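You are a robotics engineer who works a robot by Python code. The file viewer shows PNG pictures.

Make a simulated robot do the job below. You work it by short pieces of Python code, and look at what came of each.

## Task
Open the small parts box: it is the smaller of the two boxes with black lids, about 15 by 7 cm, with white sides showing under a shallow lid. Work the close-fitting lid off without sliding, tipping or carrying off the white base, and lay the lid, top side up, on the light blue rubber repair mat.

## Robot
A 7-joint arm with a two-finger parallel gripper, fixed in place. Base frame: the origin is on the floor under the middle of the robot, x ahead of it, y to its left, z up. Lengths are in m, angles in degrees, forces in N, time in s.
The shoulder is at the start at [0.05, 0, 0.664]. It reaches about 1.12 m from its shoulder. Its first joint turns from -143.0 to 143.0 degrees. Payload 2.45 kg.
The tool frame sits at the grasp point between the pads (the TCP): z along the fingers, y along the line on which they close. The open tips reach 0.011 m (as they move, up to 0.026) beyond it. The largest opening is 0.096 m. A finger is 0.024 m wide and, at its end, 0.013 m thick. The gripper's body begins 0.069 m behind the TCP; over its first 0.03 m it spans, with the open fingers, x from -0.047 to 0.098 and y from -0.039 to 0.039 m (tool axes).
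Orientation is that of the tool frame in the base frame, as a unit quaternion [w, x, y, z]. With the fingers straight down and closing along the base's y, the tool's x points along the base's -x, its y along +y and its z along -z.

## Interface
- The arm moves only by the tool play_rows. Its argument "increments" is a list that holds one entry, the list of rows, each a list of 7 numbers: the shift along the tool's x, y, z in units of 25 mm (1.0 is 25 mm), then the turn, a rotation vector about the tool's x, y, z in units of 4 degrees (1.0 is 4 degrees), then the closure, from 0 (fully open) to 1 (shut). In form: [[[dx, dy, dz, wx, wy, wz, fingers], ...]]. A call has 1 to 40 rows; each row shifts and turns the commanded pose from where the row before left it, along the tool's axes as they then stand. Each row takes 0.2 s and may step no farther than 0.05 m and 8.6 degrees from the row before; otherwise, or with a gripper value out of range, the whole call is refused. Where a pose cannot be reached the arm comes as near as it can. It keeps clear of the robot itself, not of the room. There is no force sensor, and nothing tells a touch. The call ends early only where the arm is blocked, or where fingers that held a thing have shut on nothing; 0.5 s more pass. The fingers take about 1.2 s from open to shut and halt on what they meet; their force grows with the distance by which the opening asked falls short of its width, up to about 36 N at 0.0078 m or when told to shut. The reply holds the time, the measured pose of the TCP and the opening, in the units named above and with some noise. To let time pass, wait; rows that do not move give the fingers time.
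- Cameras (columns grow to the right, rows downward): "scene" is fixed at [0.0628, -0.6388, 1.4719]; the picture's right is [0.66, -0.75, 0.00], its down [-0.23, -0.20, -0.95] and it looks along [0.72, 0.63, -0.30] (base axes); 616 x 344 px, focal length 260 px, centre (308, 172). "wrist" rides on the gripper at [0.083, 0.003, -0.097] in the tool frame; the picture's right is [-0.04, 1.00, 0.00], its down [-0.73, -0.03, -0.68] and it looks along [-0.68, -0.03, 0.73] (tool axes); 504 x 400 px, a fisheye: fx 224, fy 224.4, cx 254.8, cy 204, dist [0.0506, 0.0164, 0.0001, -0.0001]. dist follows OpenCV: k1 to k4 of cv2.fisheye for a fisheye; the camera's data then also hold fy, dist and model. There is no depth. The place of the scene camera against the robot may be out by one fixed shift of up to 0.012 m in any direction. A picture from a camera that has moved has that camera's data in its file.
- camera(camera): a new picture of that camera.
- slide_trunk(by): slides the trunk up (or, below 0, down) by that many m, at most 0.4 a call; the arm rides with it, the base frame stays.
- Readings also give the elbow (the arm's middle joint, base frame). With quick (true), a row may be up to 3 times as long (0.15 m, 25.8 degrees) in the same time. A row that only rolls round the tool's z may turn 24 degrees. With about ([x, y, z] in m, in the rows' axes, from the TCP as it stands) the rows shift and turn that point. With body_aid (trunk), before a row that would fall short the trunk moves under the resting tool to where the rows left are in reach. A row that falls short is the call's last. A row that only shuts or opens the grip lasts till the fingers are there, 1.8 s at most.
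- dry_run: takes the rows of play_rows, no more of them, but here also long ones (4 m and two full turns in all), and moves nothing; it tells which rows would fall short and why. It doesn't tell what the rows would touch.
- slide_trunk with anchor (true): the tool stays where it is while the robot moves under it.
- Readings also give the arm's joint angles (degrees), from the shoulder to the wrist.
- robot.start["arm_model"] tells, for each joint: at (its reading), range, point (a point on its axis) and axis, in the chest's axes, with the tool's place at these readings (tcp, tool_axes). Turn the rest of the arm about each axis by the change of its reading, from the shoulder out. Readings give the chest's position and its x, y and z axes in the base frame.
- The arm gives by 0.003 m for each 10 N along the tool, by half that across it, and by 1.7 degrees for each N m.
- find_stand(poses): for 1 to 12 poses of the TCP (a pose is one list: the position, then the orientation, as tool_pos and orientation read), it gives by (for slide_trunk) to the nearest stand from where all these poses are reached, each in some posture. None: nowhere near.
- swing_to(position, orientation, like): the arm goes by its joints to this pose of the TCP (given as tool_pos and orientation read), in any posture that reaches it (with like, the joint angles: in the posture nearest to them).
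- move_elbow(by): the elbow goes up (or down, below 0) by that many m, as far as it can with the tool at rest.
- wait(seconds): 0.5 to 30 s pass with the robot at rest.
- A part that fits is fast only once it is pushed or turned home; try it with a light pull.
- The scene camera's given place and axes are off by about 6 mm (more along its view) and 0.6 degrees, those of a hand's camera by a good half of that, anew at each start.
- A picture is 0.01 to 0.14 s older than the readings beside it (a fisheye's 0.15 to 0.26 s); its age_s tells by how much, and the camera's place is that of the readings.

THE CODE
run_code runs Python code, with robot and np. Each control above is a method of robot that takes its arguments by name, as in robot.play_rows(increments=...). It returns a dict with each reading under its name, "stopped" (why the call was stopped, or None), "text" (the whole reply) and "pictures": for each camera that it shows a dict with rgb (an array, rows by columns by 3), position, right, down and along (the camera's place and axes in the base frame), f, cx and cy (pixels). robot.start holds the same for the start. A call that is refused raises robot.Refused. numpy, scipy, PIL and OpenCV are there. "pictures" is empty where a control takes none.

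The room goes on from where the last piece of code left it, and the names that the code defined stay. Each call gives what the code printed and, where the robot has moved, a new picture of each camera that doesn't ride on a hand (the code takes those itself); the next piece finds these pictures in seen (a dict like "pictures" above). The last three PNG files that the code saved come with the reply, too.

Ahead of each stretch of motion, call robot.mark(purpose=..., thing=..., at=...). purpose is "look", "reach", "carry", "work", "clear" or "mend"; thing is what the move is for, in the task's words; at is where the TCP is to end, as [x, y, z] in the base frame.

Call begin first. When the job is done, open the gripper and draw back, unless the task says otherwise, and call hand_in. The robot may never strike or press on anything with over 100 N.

Request:
begin()

```text
The code runs in /workdir/runs/start0.
t: 0.0
tool_pos: [0.4683, -0.1498, 1.0195]
orientation: [0.0, 0.0, 1.0, 0.0]
grip_width: 0.0959
joint angles: [15.7, 5.5, 1.9, 11.9, -4.0, 38.6, -18.5]
elbow: [0.2482, -0.0742, 1.2426]
trunk travel left (down, up): [-0.324, 0.316]
chest position: [0.0002, -0.0007, 0.7499]
chest axes: [[1.0, -0.0002, 0.0], [0.0002, 1.0, 0.0], [0.0, 0.0, 1.0]]
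at 0 s; pictures: scene
```

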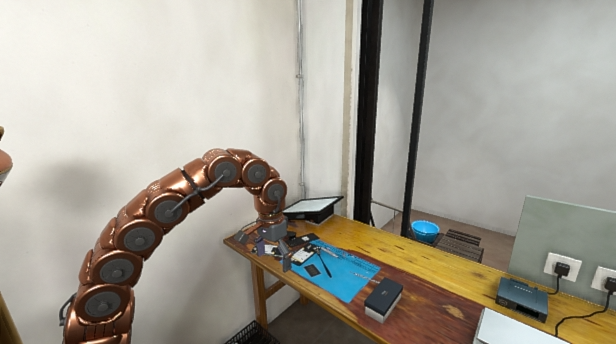

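```python
from PIL import Image
import cv2
print(robot.start.keys())
print(robot.start['text'])
print(robot.start['arm_model'])
s=robot.camera(camera='scene'); w=robot.camera(camera='wrist')
S=s['pictures']['scene']; W=w['pictures']['wrist']
print({k:v for k,v in S.items() if k!='rgb'}); print({k:v for k,v in W.items() if k!='rgb'})
Image.fromarray(S['rgb']).crop((210,180,530,344)).resize((1600,820),Image.LANCZOS).save('s.png')
Image.fromarray(W['rgb']).resize((1260,1000),Image.LANCZOS).save('w.png')
```

```text
dict_keys(['stopped', 'text', 't', 'tool_pos', 'orientation', 'grip_width', 'joint angles', 'elbow', 'trunk travel left (down, up)', 'chest position', 'chest axes', 'pictures', 'arm_model'])
t: 0.0
tool_pos: [0.4683, -0.1498, 1.0195]
orientation: [0.0, 0.0, 1.0, 0.0]
grip_width: 0.0959
joint angles: [15.7, 5.5, 1.9, 11.9, -4.0, 38.6, -18.5]
elbow: [0.2482, -0.0742, 1.2426]
trunk travel left (down, up): [-0.324, 0.316]
chest position: [0.0002, -0.0007, 0.7499]
chest axes: [[1.0, -0.0002, 0.0], [0.0002, 1.0, 0.0], [0.0, 0.0, 1.0]]
{'at': [15.68, 5.54, 1.86, 11.87, -3.97, 38.61, -18.47], 'range': [[-141.0, 141.0], [-24.0, 37.0], [-36.0, 36.0], [-17.0, 37.0], [-164.0, 164.0], [-39.0, 39.0], [-172.0, 172.0]], 'point': [[0.05, 0.0, -0.0849], [0.0694, -0.0055, 0.1378], [0.1072, -0.0185, 0.2714], [0.2502, -0.0761, 0.4947], [0.3097, -0.096, 0.525], [0.4682, -0.1489, 0.482], [0.4682, -0.1489, 0.422]], 'axis': [[0.0, 0.0, -1.0], [0.811, 2.8883, 0.0001], [1.845, -0.518, -0.5725], [1.1506, 3.8228, 0.2493], [0.8539, -0.2854, 0.4353], [0.951, 2.8453, 0.0001], [-0.0004, 0.0002, -1.0]], 'slides': [False, False, False, False, False, False, False], 'tcp': [0.4681, -0.1489, 0.2704], 'tool_axes': [[-1.0, 0.0002, 0.0004], [0.0002, 1.0, 0.0002], [-0.0004, 0.0002, -1.0]]}
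{'position': array([ 0.0628, -0.6388,  1.4719]), 'right': array([ 0.6574, -0.7535,  0.    ]), 'down': array([-0.2254, -0.1966, -0.9542]), 'along': array([ 0.7191,  0.6273, -0.2991]), 'f': 259.5, 'cx': 308.0, 'cy': 172.0, 'age_s': 0.096}
{'position': array([ 0.384 , -0.1462,  1.1162]), 'right': array([3.960e-02, 9.992e-01, 6.000e-04]), 'down': array([ 0.7337, -0.0294,  0.6789]), 'along': array([ 0.6783, -0.0265, -0.7343]), 'f': 224.0, 'cx': 254.8, 'cy': 204.0, 'fy': 224.4, 'dist': array([ 0.0506,  0.0164,  0.0001, -0.0001]), 'model': 'fisheye', 'age_s': 0.241}
at 0 s; pictures: s.png, w.png
```

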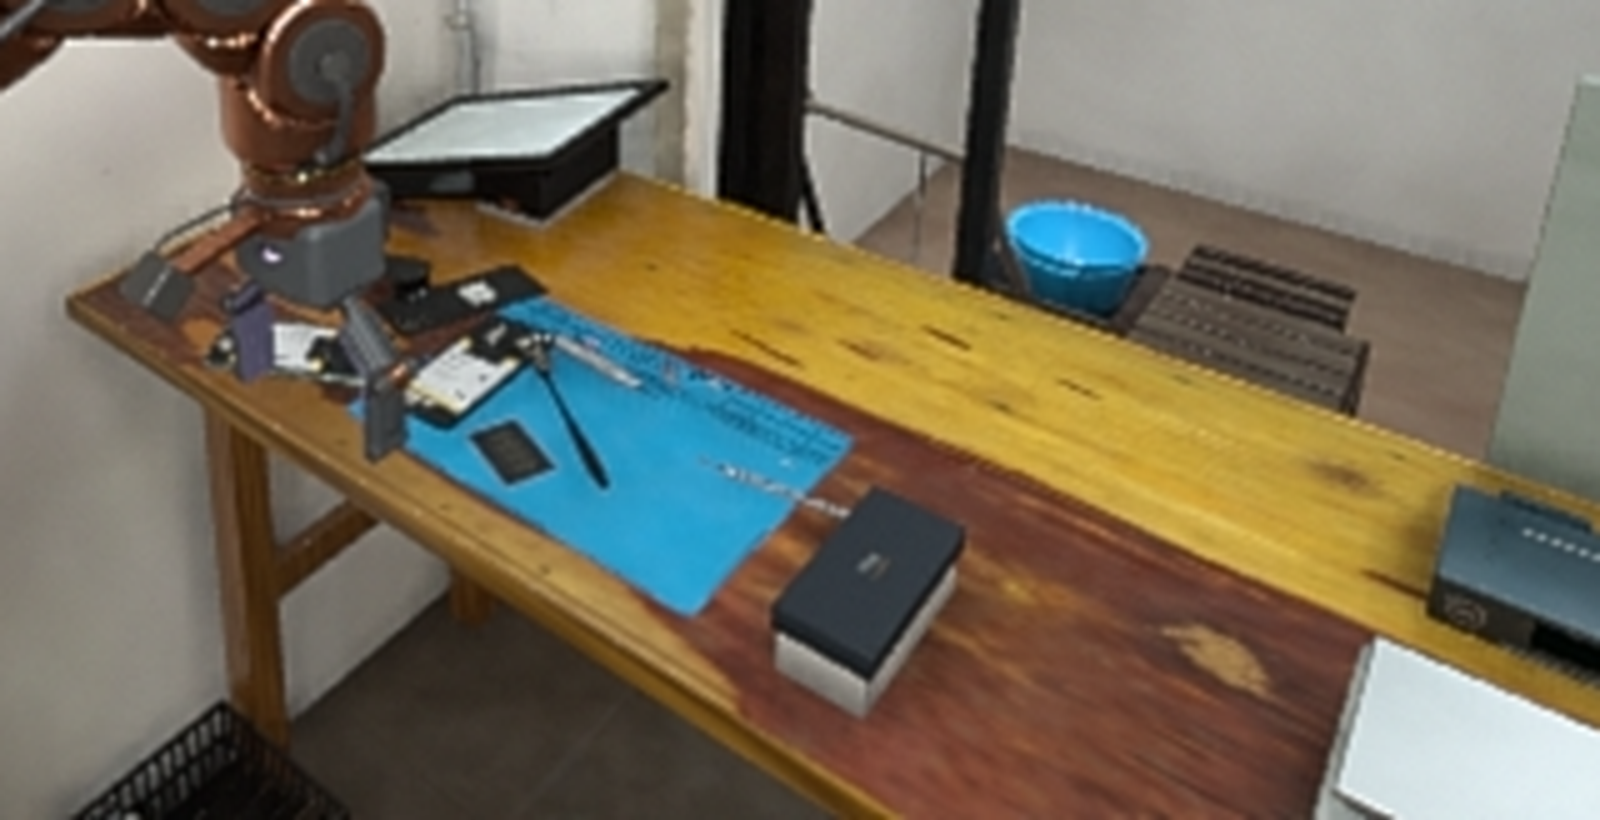

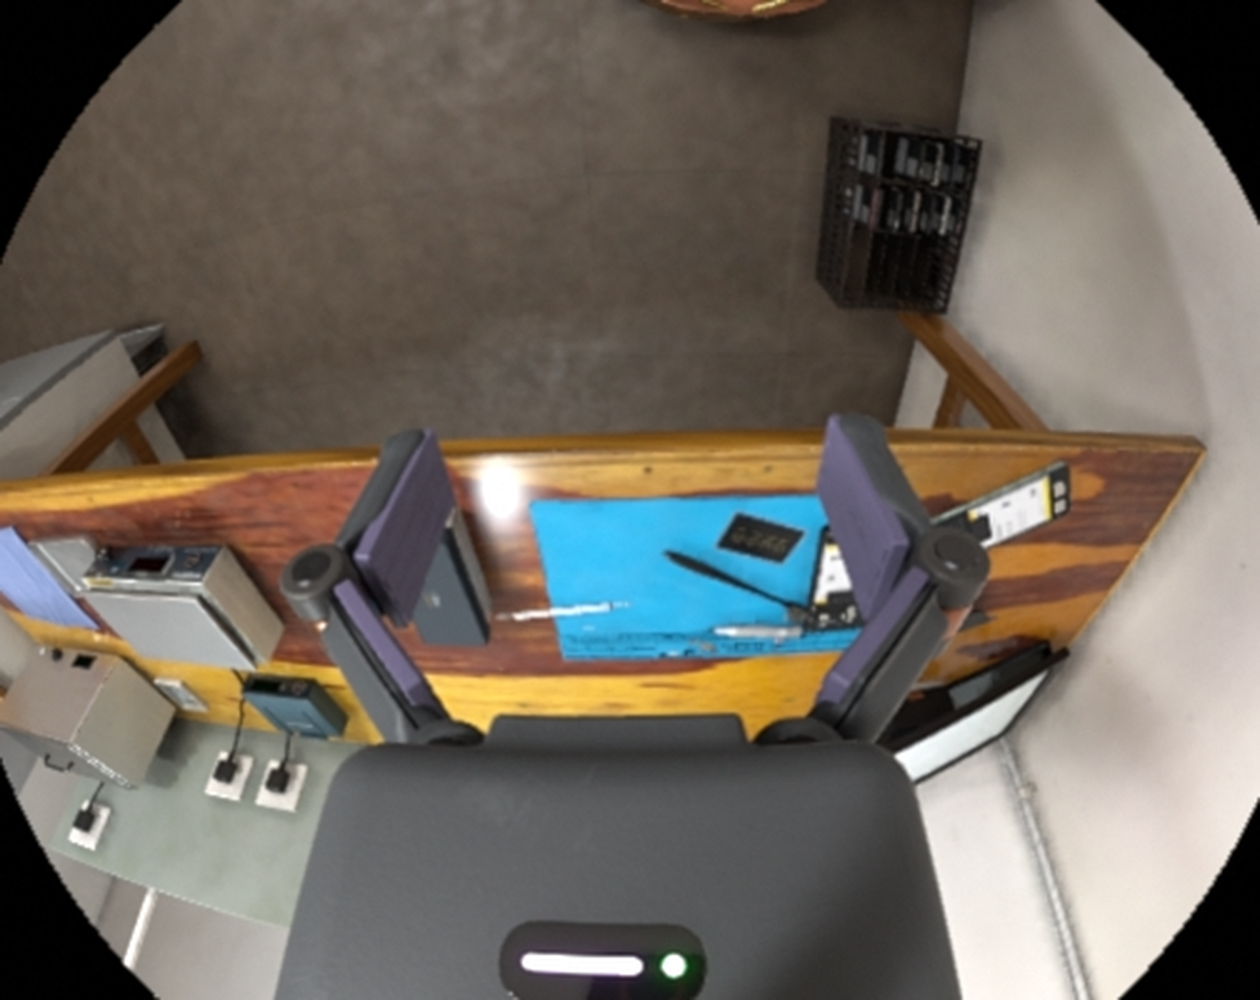

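```python
from scipy.spatial.transform import Rotation as R
def avg(cam,n=8):
    ps=[robot.camera(camera=cam)['pictures'][cam] for _ in range(n)]
    P=dict(ps[-1]); P['rgb']=np.mean([p['rgb'].astype(float) for p in ps],0).round().astype(np.uint8)
    for k in ['position','right','down','along']: P[k]=np.mean([p[k] for p in ps],0)
    return P
def ray(P,u,v):
    if P.get('model')=='fisheye':
        x=(u-P['cx'])/P['f']; y=(v-P['cy'])/P['fy']; td=np.hypot(x,y); t=td; k=P['dist']
        for _ in range(30): t=td/(1+k[0]*t**2+k[1]*t**4+k[2]*t**6+k[3]*t**8)
        d=np.array([np.sin(t)*x/td,np.sin(t)*y/td,np.cos(t)])
    else:
        d=np.array([(u-P['cx'])/P['f'],(v-P['cy'])/P['f'],1.])
    d=d[0]*P['right']+d[1]*P['down']+d[2]*P['along']
    return d/np.linalg.norm(d)
def proj(P,X):
    d=np.asarray(X,float)-P['position']; c=np.stack([d@P['right'],d@P['down'],d@P['along']],-1)
    if P.get('model')=='fisheye':
        r=np.hypot(c[...,0],c[...,1]); t=np.arctan2(r,c[...,2]); k=P['dist']; td=t*(1+k[0]*t**2+k[1]*t**4+k[2]*t**6+k[3]*t**8)
        return np.stack([P['cx']+P['f']*td*c[...,0]/r,P['cy']+P['fy']*td*c[...,1]/r],-1)
    return np.stack([P['cx']+P['f']*c[...,0]/c[...,2],P['cy']+P['f']*c[...,1]/c[...,2]],-1)
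def onz(P,u,v,z):
    d=ray(P,u,v); return P['position']+d*(z-P['position'][2])/d[2]
def tri(obs):
    A=np.zeros((3,3));b=np.zeros(3)
    for P,u,v in obs:
        d=ray(P,u,v);M=np.eye(3)-np.outer(d,d);A+=M;b+=M@P['position']
    X=np.linalg.solve(A,b)
    return X,[np.round(proj(P,X)-[u,v],2) for P,u,v in obs]
def crop(P,box,sc,name,pts=None,gamma=1.0,lines=None):
    im=(255*(P['rgb']/255.)**gamma).astype(np.uint8)
    im=np.array(Image.fromarray(im).crop(box).resize(((box[2]-box[0])*sc,(box[3]-box[1])*sc),Image.BICUBIC))
    f=lambda p:(int(round((p[0]-box[0]+.5)*sc)),int(round((p[1]-box[1]+.5)*sc)))
    for u in range((box[0]+9)//10*10,box[2],10):
        x=f((u,0))[0]; cv2.line(im,(x,0),(x,8),(255,255,0),1); cv2.putText(im,str(u),(x-12,20),0,.4,(255,255,0),1)
    for v in range((box[1]+9)//10*10,box[3],10):
        y=f((0,v))[1]; cv2.line(im,(0,y),(8,y),(255,255,0),1); cv2.putText(im,str(v),(10,y+4),0,.4,(255,255,0),1)
    if pts is not None:
        for p in pts: cv2.circle(im,f(p),3,(255,0,0),1)
    if lines is not None:
        for l in lines:
            for a,b in zip(l[:-1],l[1:]): cv2.line(im,f(a),f(b),(0,255,0),1)
    Image.fromarray(im).save(name)
S0=avg('scene');W0=avg('wrist')
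crop(S0,(335,255,425,335),14,'s.png',gamma=.7)
crop(W0,(150,180,270,280),12,'w.png',gamma=.7)
```

```text
at 0 s; pictures: s.png, w.png
```

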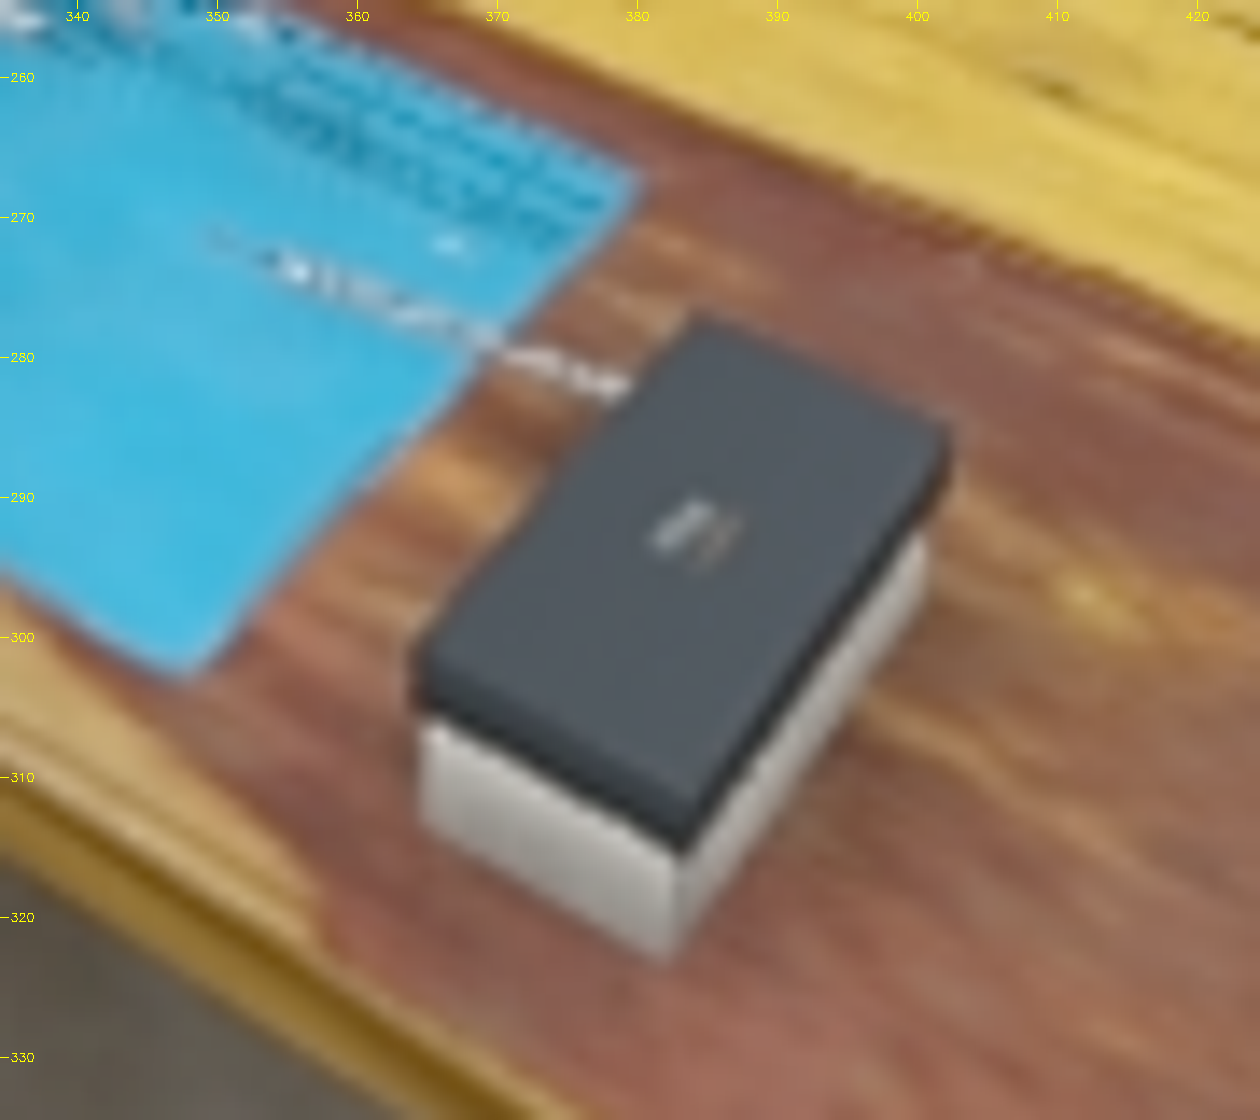

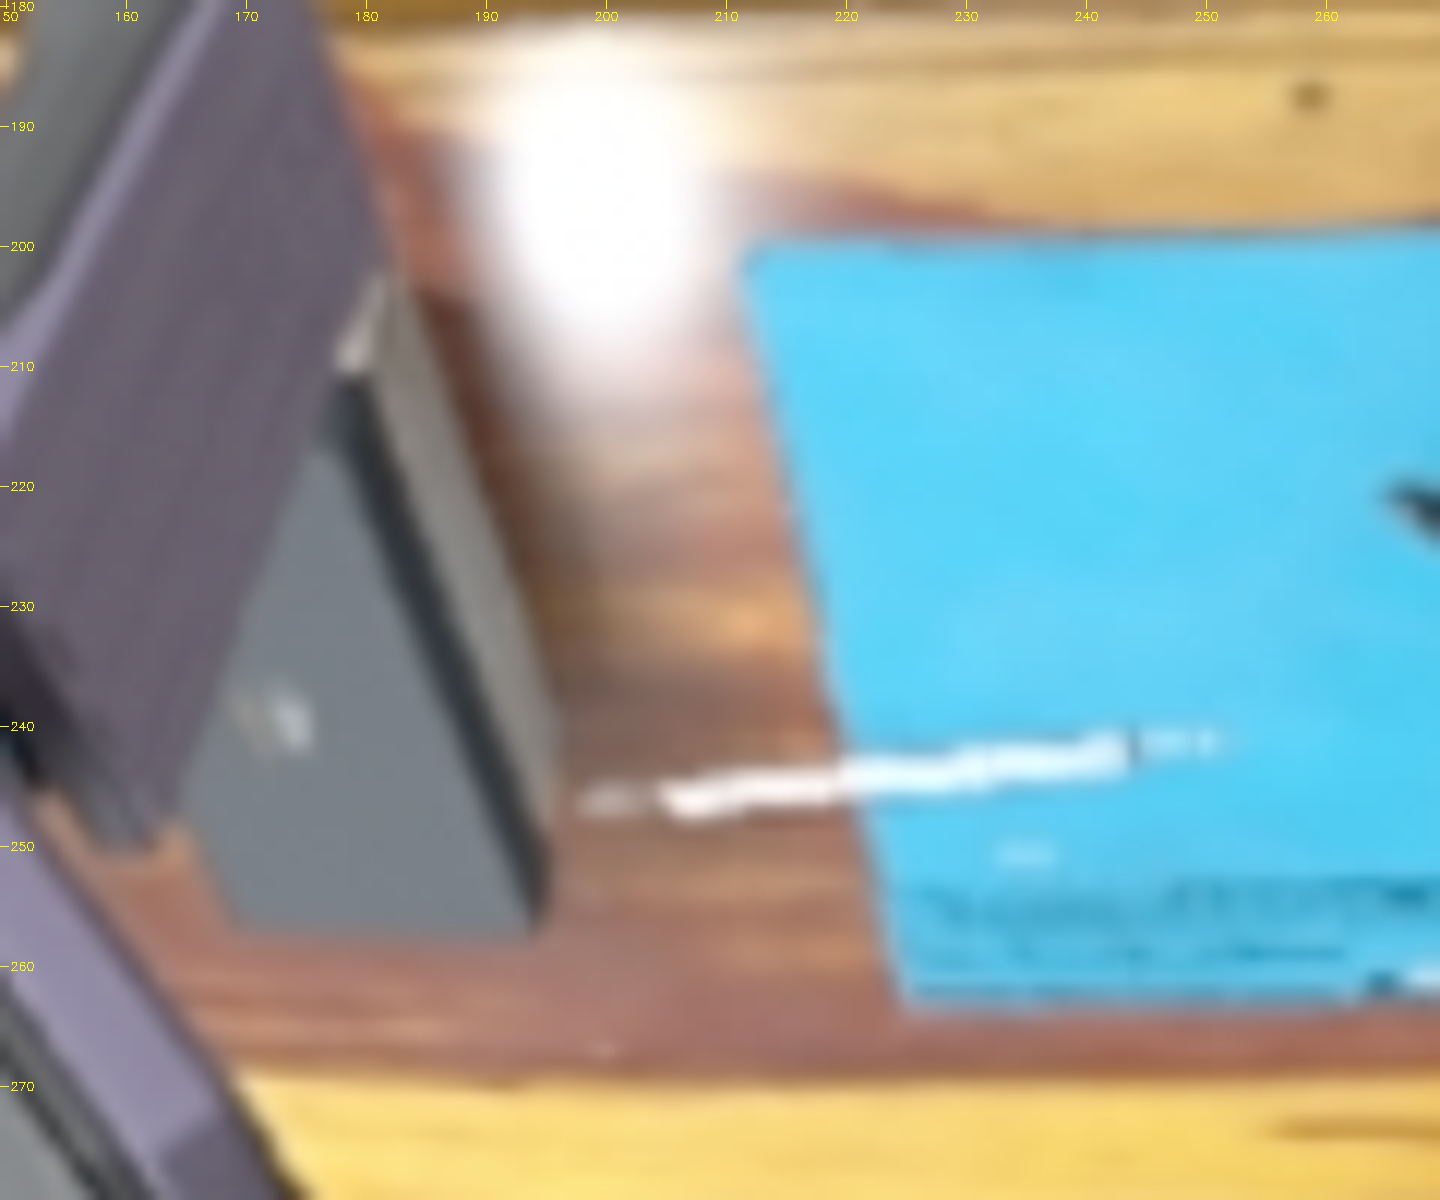

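```python
np.set_printoptions(precision=4,suppress=True)
pr={'matNR':((347.8,303.8),(211,199.6)),'matFR':((380.8,267),(224.7,264)),'lidFL':((384.5,276.5),(193.8,257.7)),'lidFR':((402.6,285.3),(169,257.3)),'lidNL':((364,300.6),(176.8,216.5)),'logo':((383.2,292),(173.7,239.5)),'baseNL':((364.5,313.3),(182.3,202)),'speck':((366.6,272),(235,250.7))}
for k,(a,b) in pr.items(): print(k,tri([(S0,*a),(W0,*b)]))
crop(S0,(260,180,400,310),10,'s.png',gamma=.7)
crop(W0,(190,170,440,320),6,'w.png',gamma=.8)
```

```text
matNR (array([ 0.7133, -0.2577,  0.745 ]), [array([-0.36,  0.74]), array([0.  , 1.23])])
matFR (array([ 0.9667, -0.2601,  0.7543]), [array([-0.08,  0.72]), array([0.21, 0.95])])
lidFL (array([ 0.8607, -0.3222,  0.8035]), [array([-0.19,  1.1 ]), array([0.26, 1.53])])
lidFR (array([ 0.8598, -0.3915,  0.8041]), [array([-0.18,  1.07]), array([0.21, 1.38])])
lidNL (array([ 0.7064, -0.3222,  0.8037]), [array([-0.39,  1.03]), array([0.08, 1.65])])
logo (array([ 0.784 , -0.3534,  0.8038]), [array([-0.28,  1.1 ]), array([0.17, 1.57])])
baseNL (array([ 0.7128, -0.325 ,  0.7493]), [array([-0.25,  0.56]), array([0.01, 0.86])])
speck (array([ 0.9125, -0.2234,  0.7429]), [array([-0.11,  0.62]), array([0.16, 0.86])])
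at 0 s; pictures: s.png, w.png
```

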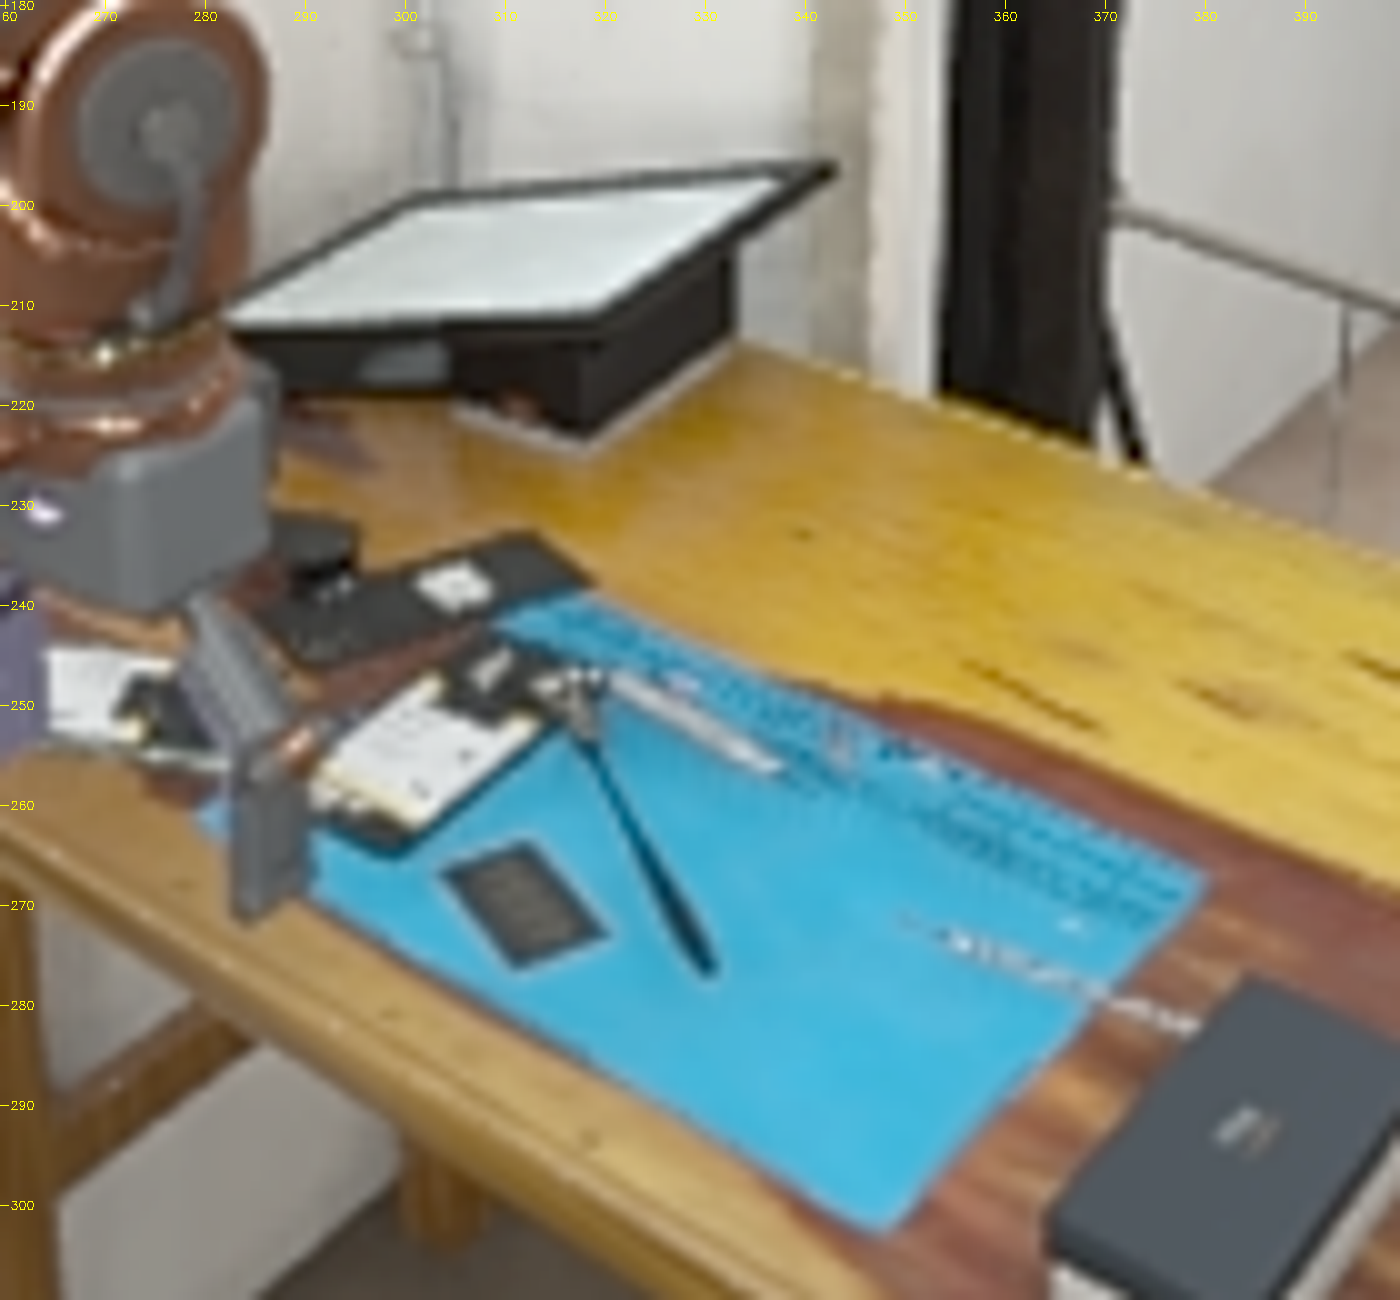

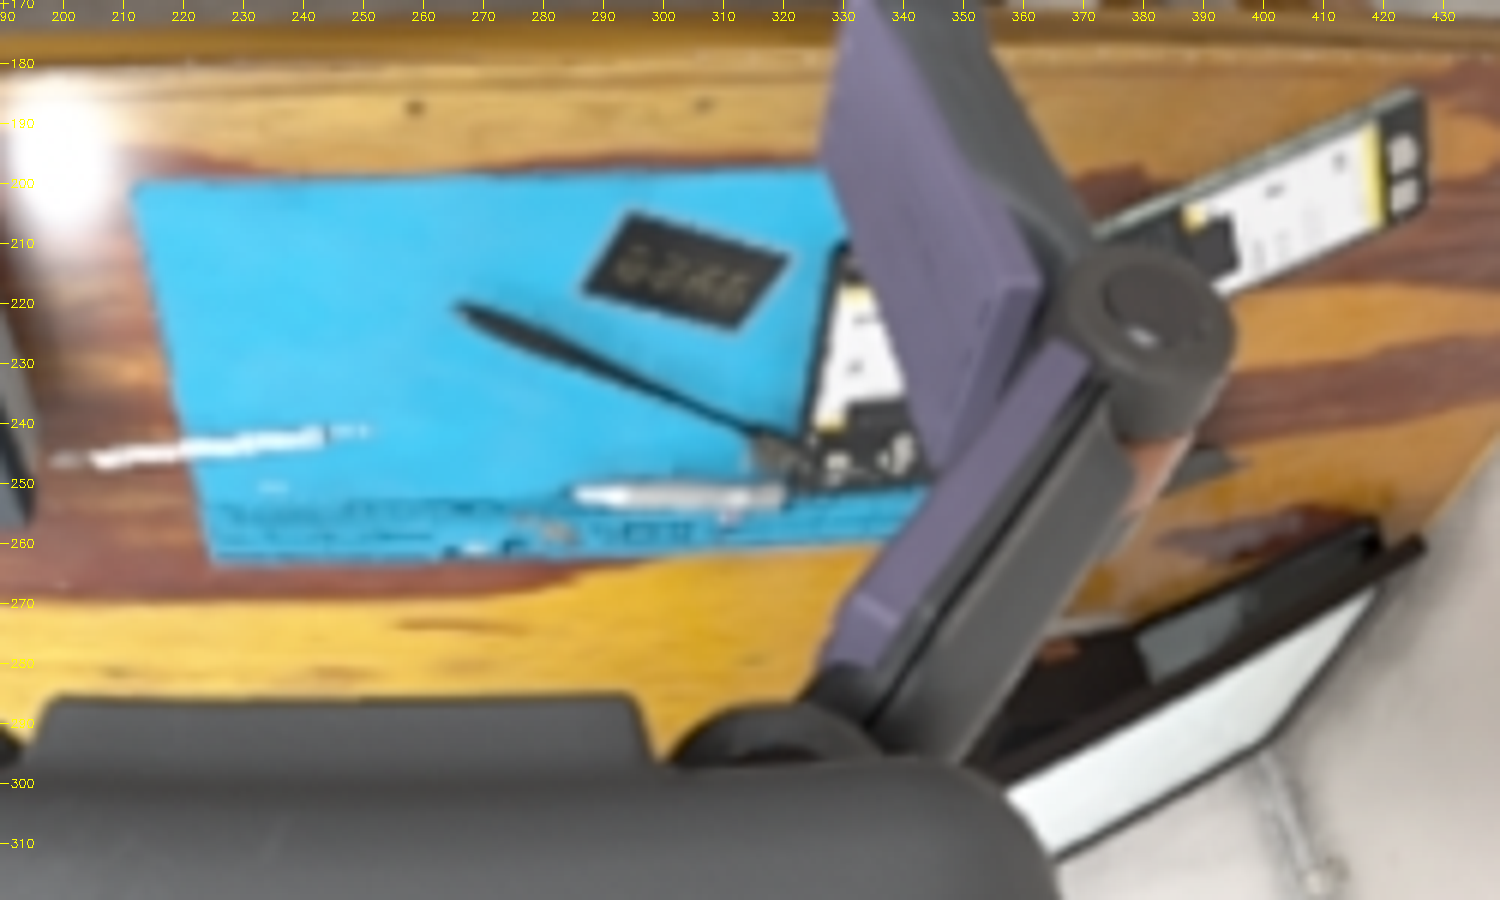

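```python
def ortho(P,z,xr,yr,res=0.0005,name=None,polys=(),gamma=.8):
    xs=np.arange(xr[1],xr[0],-res); ys=np.arange(yr[1],yr[0],-res)
    X,Y=np.meshgrid(xs,ys,indexing='ij'); uv=proj(P,np.stack([X,Y,np.full_like(X,z)],-1)).astype(np.float32)
    im=cv2.remap(P['rgb'],uv[...,0],uv[...,1],cv2.INTER_CUBIC); im=(255*(im/255.)**gamma).astype(np.uint8)
    f=lambda x,y:(int(round((yr[1]-y)/res)),int(round((xr[1]-x)/res)))
    for x in np.arange(np.ceil(xr[0]*50)/50,xr[1],.02):
        cv2.putText(im,'%.2f'%x,(0,f(x,0)[1]+4),0,.4,(255,255,0),1)
        for y in np.arange(np.ceil(yr[0]*50)/50,yr[1],.02): cv2.circle(im,f(x,y),1,(255,0,0),-1)
    for y in np.arange(np.ceil(yr[0]*25)/25,yr[1],.04): cv2.putText(im,'%.2f'%y,(f(0,y)[0]-20,12),0,.4,(255,255,0),1)
    for p in polys: cv2.polylines(im,[np.array([f(*q[:2]) for q in p])],True,(0,255,0),1)
    if name: Image.fromarray(im).save(name)
    return im
ortho(W0,.752,(.64,1.0),(-.45,.12),name='w.png'); ortho(S0,.752,(.64,1.0),(-.45,.12),name='s.png')
q=[0,0,1,0]
print(robot.find_stand(poses=[[.783,-.357,.81]+q,[.783,-.357,.90]+q,[.78,-.2,.775]+q,[.78,-.2,.9]+q])['text'])
def Rq(q): return R.from_quat([q[1],q[2],q[3],q[0]])
R0=Rq(q)
def row(p0,r0,p1,r1,g): return list(r0.inv().apply(np.array(p1)-p0)/.025)+list(np.degrees((r0.inv()*r1).as_rotvec())/4)+[g]
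p0=np.array(robot.start['tool_pos'])
wp=[p0,[.74,-.357,.90],[.783,-.357,.81],[.783,-.357,.87],[.78,-.2,.85],[.78,-.2,.775]]
print(robot.dry_run(increments=[[row(np.array(a),R0,b,R0,0) for a,b in zip(wp[:-1],wp[1:])]])['text'])
```

```text
by: None
would fall short: row 1, 2, 3, 4, 5 (row 1: joint 6 at its end (1 is at the shoulder); short by 0.281 m and 0.0 degrees; no clear posture reaches the last pose from here; it does with the tool turned by [0.0, -15.0, 0.0] degrees about the base axes; with body_aid the robot looks for a place from which the rows are in reach)
at 0 s; pictures: scene, w.png, s.png
```

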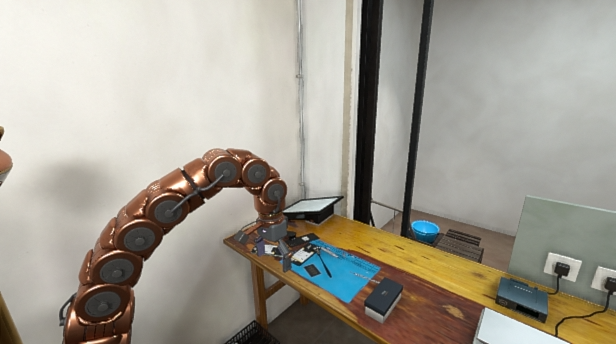

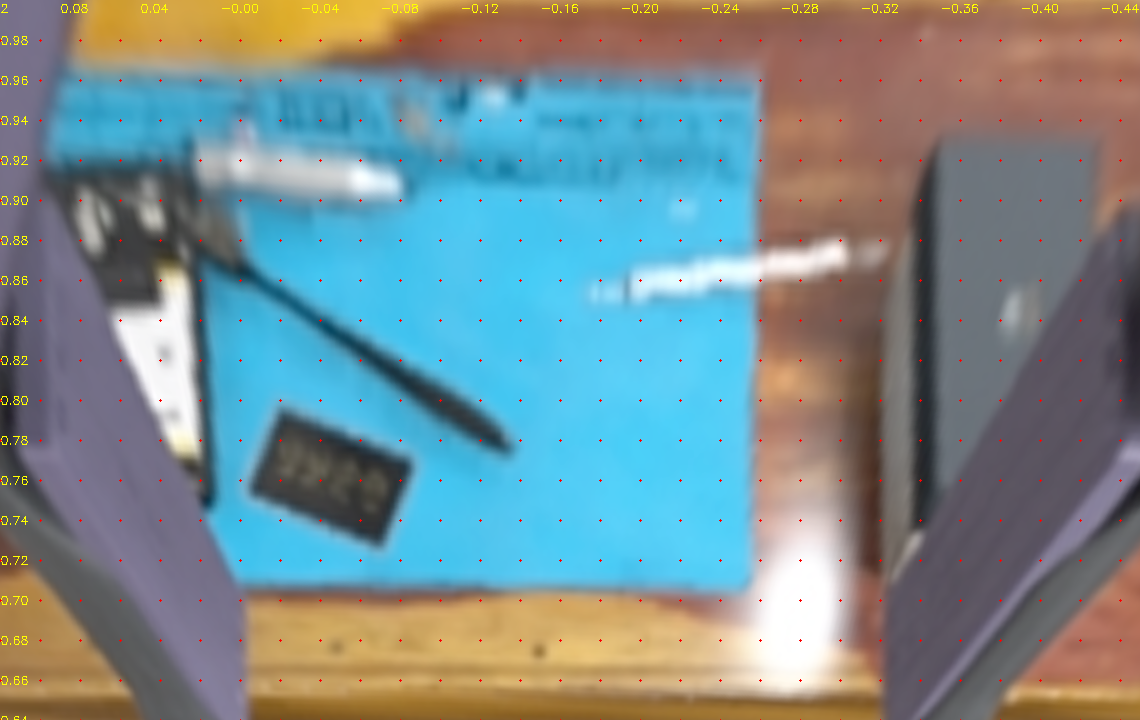

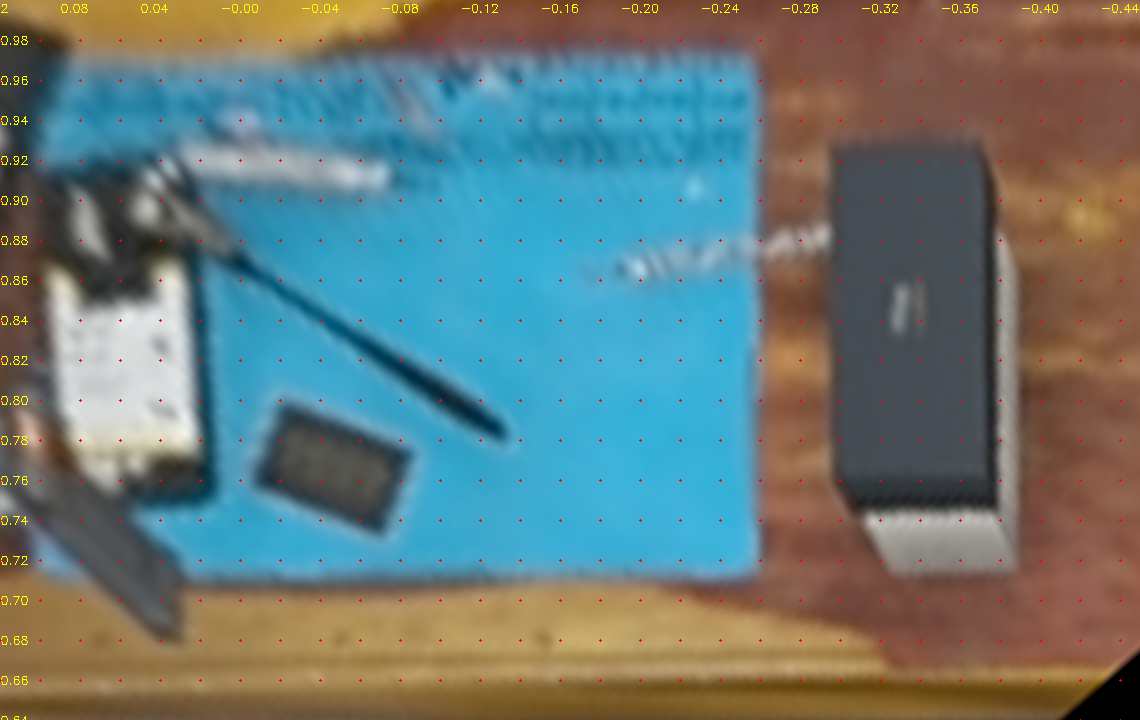

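```python
def qR(r):
    x,y,z,w=r.as_quat(); return [float(w),float(x),float(y),float(z)]
def ori(pitch,yaw=0,roll=0): return R.from_euler('z',yaw,degrees=True)*R.from_euler('x',roll,degrees=True)*R.from_euler('y',-pitch,degrees=True)*R0
for th in [5,10,15,20,25,30,35,40]:
    out=[]
    for p,yaw in [([.783,-.357,.81],0),([.783,-.357,.87],0),([.74,-.357,.81],0),([.77,-.2,.775],0),([.77,-.2,.775],-30),([.77,-.2,.775],-50),([.75,-.18,.775],-90)]:
        out.append(robot.find_stand(poses=[p+qR(ori(th,yaw))])['text'])
    print(th,out)
```

```text
5 ['by: None', 'by: None', 'by: None', 'by: 0.3', 'by: 0.3', 'by: 0.3', 'by: 0.2']
10 ['by: None', 'by: None', 'by: 0.3', 'by: 0.2', 'by: 0.2', 'by: 0.2', 'by: 0.2']
15 ['by: None', 'by: None', 'by: 0.3', 'by: 0.1', 'by: 0.1', 'by: 0.1', 'by: 0.2']
20 ['by: 0.3', 'by: 0.3', 'by: 0.2', 'by: 0.1', 'by: 0.1', 'by: 0.1', 'by: 0.2']
25 ['by: 0.3', 'by: 0.3', 'by: 0.2', 'by: 0.0', 'by: 0.0', 'by: 0.1', 'by: 0.1']
30 ['by: 0.2', 'by: 0.3', 'by: 0.1', 'by: 0.0', 'by: 0.0', 'by: 0.0', 'by: 0.1']
35 ['by: 0.2', 'by: 0.2', 'by: 0.1', 'by: 0.0', 'by: 0.0', 'by: 0.0', 'by: 0.1']
40 ['by: 0.1', 'by: 0.2', 'by: 0.0', 'by: 0.0', 'by: 0.0', 'by: 0.0', 'by: 0.1']
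at 0 s; pictures: scene
```

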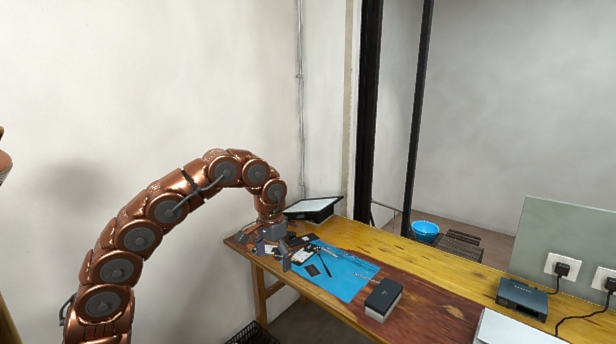

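```python
for th in [22,25,30]:
    out=[]
    for p,yaw in [([.78,-.19,.78],45),([.78,-.19,.78],55),([.785,-.19,.78],65),([.78,-.19,.85],55),([.80,-.19,.78],55),([.80,-.19,.83],60),([.77,-.28,.86],25),([.76,-.357,.87],0)]:
        out.append(robot.find_stand(poses=[p+qR(ori(th,yaw))])['text'])
    print(th,out)
```

```text
22 ['by: 0.2', 'by: 0.3', 'by: 0.2', 'by: 0.3', 'by: 0.3', 'by: None', 'by: 0.3', 'by: 0.3']
25 ['by: 0.2', 'by: 0.3', 'by: 0.2', 'by: 0.3', 'by: 0.3', 'by: None', 'by: 0.3', 'by: 0.3']
30 ['by: 0.1', 'by: 0.2', 'by: 0.2', 'by: 0.3', 'by: 0.2', 'by: None', 'by: 0.2', 'by: 0.2']
at 0 s; pictures: scene
```

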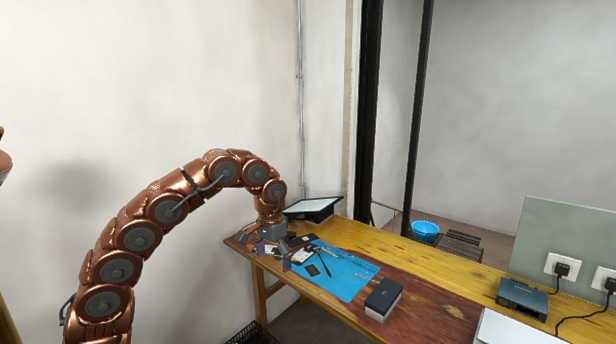

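```python
robot.mark(purpose='reach',thing='lid of the small parts box',at=[.73,-.357,.885])
r=robot.slide_trunk(by=0.3,anchor=True); print(r['text'])
from scipy.spatial.transform import Slerp
from scipy.interpolate import CubicSpline
def rows_from(p,r,poses,g):
    out=[]; gs=np.broadcast_to(g,(len(poses),))
    for (p1,r1),gg in zip(poses,gs):
        out.append([float(v) for v in row(p,r,p1,r1,gg)]); p=np.array(p1); r=r1
    return out
def ease(n): 
    t=np.arange(1,n+1)/n; return t*t*(3-2*t)
def line(p0,r0,p1,r1,n):
    sl=Slerp([0,1],R.concatenate([r0,r1])); return [(np.array(p0)+(np.array(p1)-p0)*s,sl(min(s,1))) for s in ease(n)]
p=np.array(r['tool_pos']); rr=Rq(r['orientation'])
a=line(p,rr,[.73,-.357,.885],ori(27),16); b=line(*a[-1],[.772,-.357,.81],ori(27),6)
print(robot.dry_run(increments=[rows_from(p,rr,a+b,0)])['text'])
```

```text
t: 4.9
tool_pos: [0.4684, -0.1492, 1.0183]
orientation: [0.0, 0.0, 1.0, 0.0]
grip_width: 0.0959
joint angles: [18.2, 6.6, 2.1, 27.1, -5.0, 17.4, -16.5]
elbow: [0.31, -0.1009, 1.4376]
trunk travel left (down, up): [-0.624, 0.016]
chest position: [0.0004, 0.0005, 1.0488]
chest axes: [[1.0, 0.0, -0.0001], [0.0, 1.0, 0.0], [0.0001, 0.0, 1.0]]
every row is in reach
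at 5 s; pictures: scene
```

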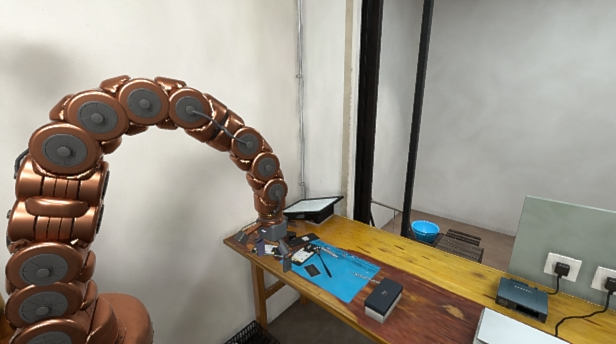

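```python
for th in [22,25,28,32]:
    for yaw,pl in [(55,[.79,-.19]),(62,[.80,-.19])]:
        a=line(p,rr,[.73,-.357,.885],ori(th),14); b=line(*a[-1],[.775,-.357,.81],ori(th),4); c=line(*b[-1],[.775,-.357,.855],ori(th),3)
        d=line(*c[-1],pl+[.83],ori(th,yaw),12); e=line(*d[-1],pl+[.775],ori(th,yaw),3)
        print(th,yaw,robot.dry_run(increments=[rows_from(p,rr,a+b+c+d+e,0)])['text'])
```

```text
22 55 every row is in reach
22 62 would fall short: row 31, 32, 35 (row 31: the arm can't take that pose from this posture; short by 0.007 m and 3.0 degrees; no clear posture reaches the last pose from here; it does with the tool turned by [-7.0, -12.0, -6.0] degrees about the base axes; with body_aid the robot looks for a place from which the rows are in reach)
25 55 every row is in reach
25 62 would fall short: row 31, 32, 35 (row 31: the arm can't take that pose from this posture; short by 0.004 m and 1.0 degrees; no clear posture reaches the last pose from here; it does with the tool turned by [-6.0, -12.0, -6.0] degrees about the base axes; with body_aid the robot looks for a place from which the rows are in reach)
28 55 every row is in reach
28 62 would fall short: row 32, 35 (row 32: the arm can't take that pose from this posture; short by 0.009 m and 3.0 degrees; no clear posture reaches the last pose from here; it does with the tool turned by [-6.0, -12.0, -7.0] degrees about the base axes; with body_aid the robot looks for a place from which the rows are in reach)
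32 55 every row is in reach
32 62 would fall short: row 32, 34, 36 (row 32: the arm can't take that pose from this posture; short by 0.006 m and 2.0 degrees; no clear posture reaches the last pose from here; it does with the tool turned by [-6.0, -11.0, -8.0] degrees about the base axes; with body_aid the robot looks for a place from which the rows are in reach)
at 5 s; pictures: scene
```

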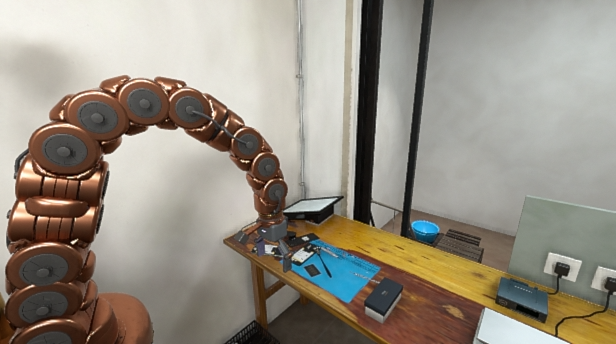

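```python
TH=25
cmd={'p':p.copy(),'r':rr}
def play(poses,g,**kw):
    res=robot.play_rows(increments=[rows_from(cmd['p'],cmd['r'],poses,g)],**kw)
    cmd['p']=np.array(poses[-1][0]); cmd['r']=poses[-1][1]; cmd['res']=res
    print(res['text']); print('stopped',res['stopped'],'err mm',(np.array(res['tool_pos'])-cmd['p'])*1000,'deg',np.degrees((Rq(res['orientation'])*cmd['r'].inv()).as_rotvec()))
    return res
robot.mark(purpose='reach',thing='lid of the small parts box',at=[.735,-.357,.885])
play(line(cmd['p'],cmd['r'],[.735,-.357,.885],ori(TH),15),0)
W1=avg('wrist'); W1=avg('wrist'); S1=avg('scene')
crop(W1,(0,0,504,400),3,'w.png',gamma=.8); crop(S1,(300,200,440,340),8,'s.png',gamma=.7)
```

```text
t: 8.3
tool_pos: [0.7324, -0.3543, 0.8868]
orientation: [0.215, -0.002, 0.977, 0.0]
grip_width: 0.0959
joint angles: [10.3, 23.5, 16.0, 9.2, 8.2, 17.1, -46.9]
elbow: [0.4565, -0.2349, 1.2197]
joints allow a turn about the tool's z of: [220.0, -130.0]
trunk travel left (down, up): [-0.624, 0.016]
chest position: [0.0004, 0.0004, 1.0487]
chest axes: [[1.0, 0.0, -0.0001], [0.0, 1.0, 0.0001], [0.0001, -0.0001, 1.0]]
stopped None err mm [-2.6  2.7  1.8] deg [-0.0496  0.1785  0.2237]
at 8 s; pictures: scene, w.png, s.png
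```

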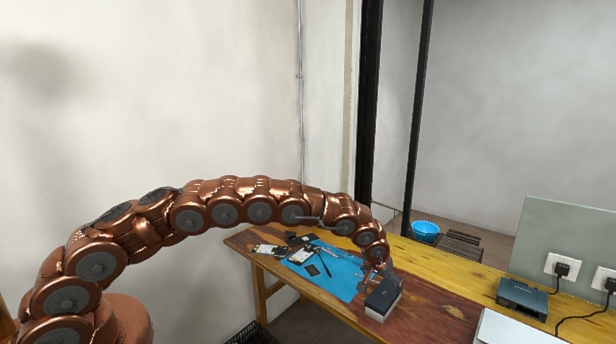

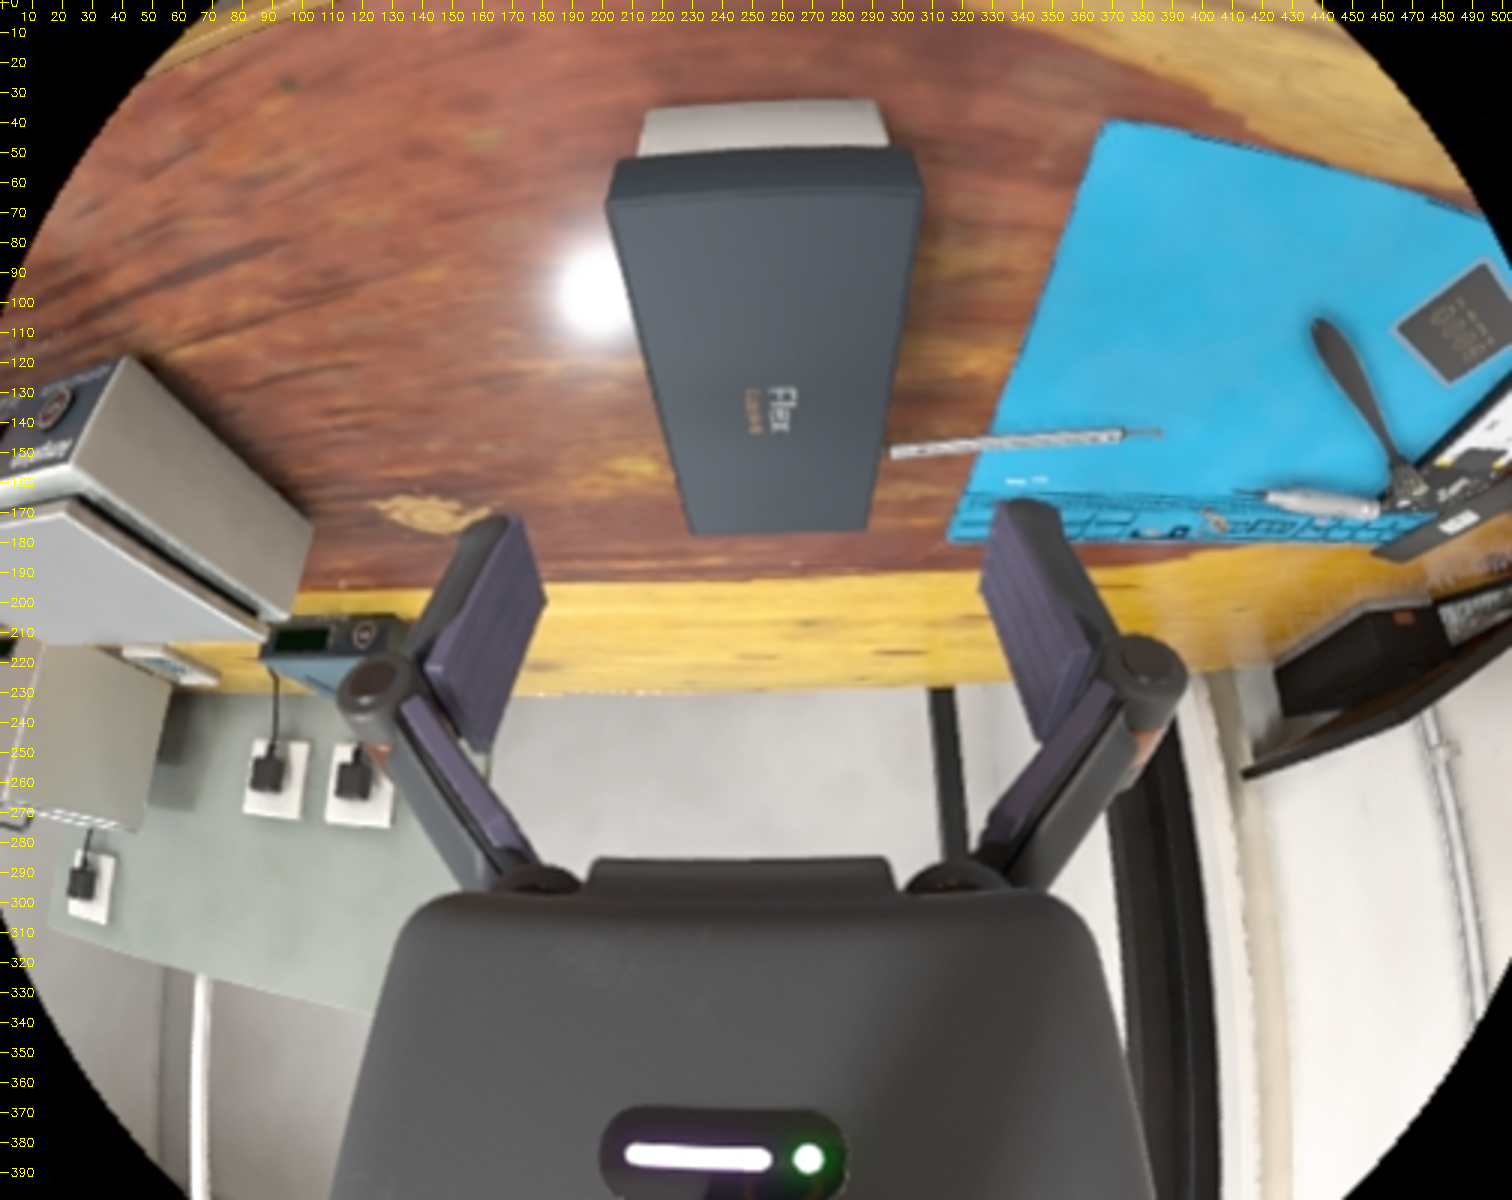

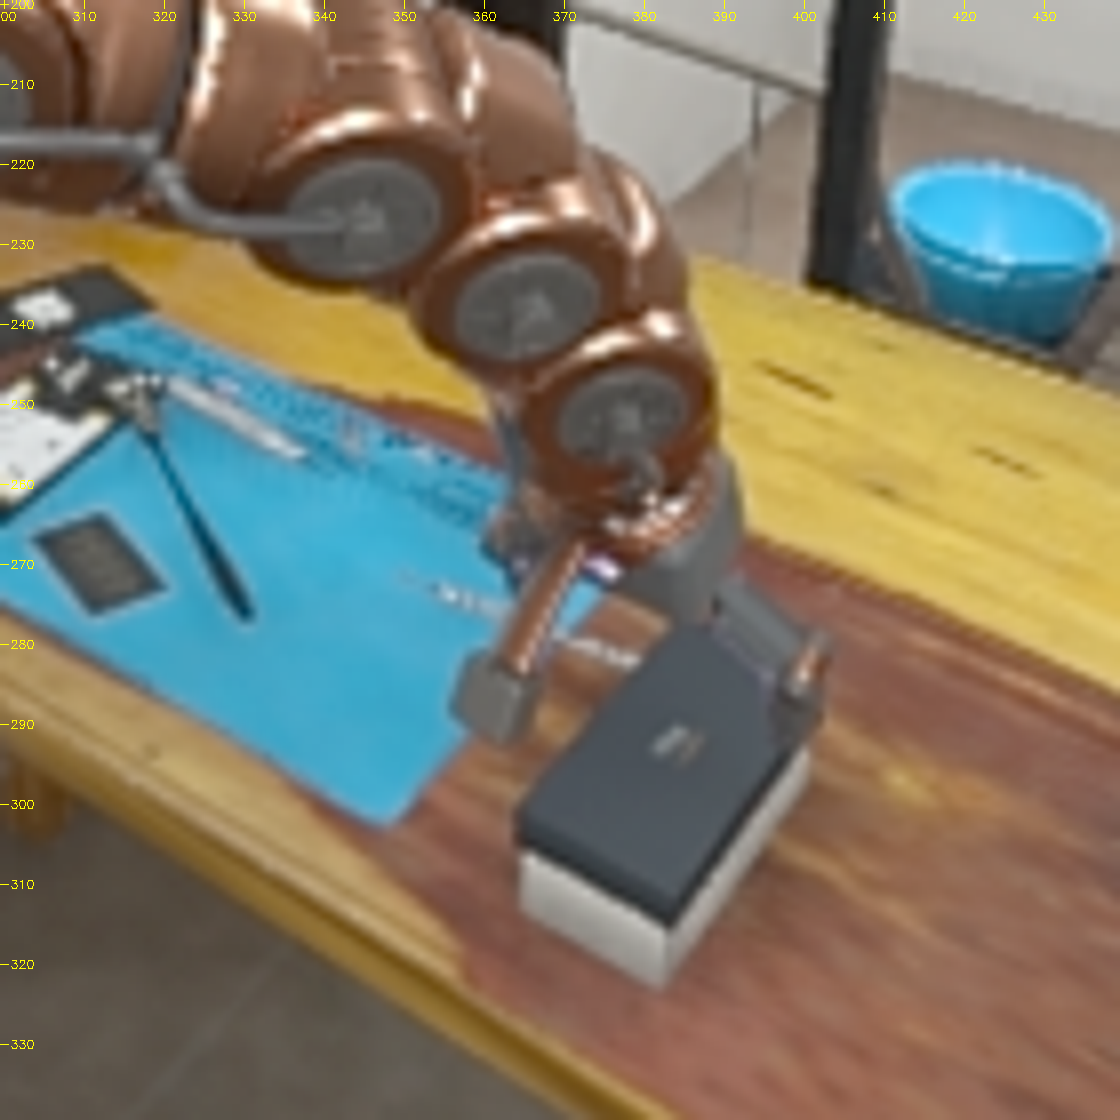

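```python
w=robot.camera(camera='wrist'); print(w['text']); print({k:v for k,v in W1.items() if k!='rgb'}); print({k:v for k,v in W0.items() if k!='rgb'})
crop(W1,(190,25,320,85),12,'w.png',gamma=.6); crop(W1,(215,120,400,190),8,'w2.png',gamma=.7); crop(W1,(350,30,504,190),7,'w3.png',gamma=.8)
```

```text
taken
{'position': array([ 0.6182, -0.3513,  0.9375]), 'right': array([0.0321, 0.9994, 0.0154]), 'down': array([ 0.38  , -0.0264,  0.9246]), 'along': array([ 0.9245, -0.0239, -0.3806]), 'f': 224.0, 'cx': 254.8, 'cy': 204.0, 'fy': 224.4, 'dist': array([ 0.0506,  0.0164,  0.0001, -0.0001]), 'model': 'fisheye', 'age_s': 0.209}
{'position': array([ 0.384 , -0.1462,  1.1162]), 'right': array([0.0396, 0.9992, 0.0006]), 'down': array([ 0.7337, -0.0294,  0.6789]), 'along': array([ 0.6783, -0.0265, -0.7343]), 'f': 224.0, 'cx': 254.8, 'cy': 204.0, 'fy': 224.4, 'dist': array([ 0.0506,  0.0164,  0.0001, -0.0001]), 'model': 'fisheye', 'age_s': 0.241}
at 8 s; pictures: w.png, w2.png, w3.png
```

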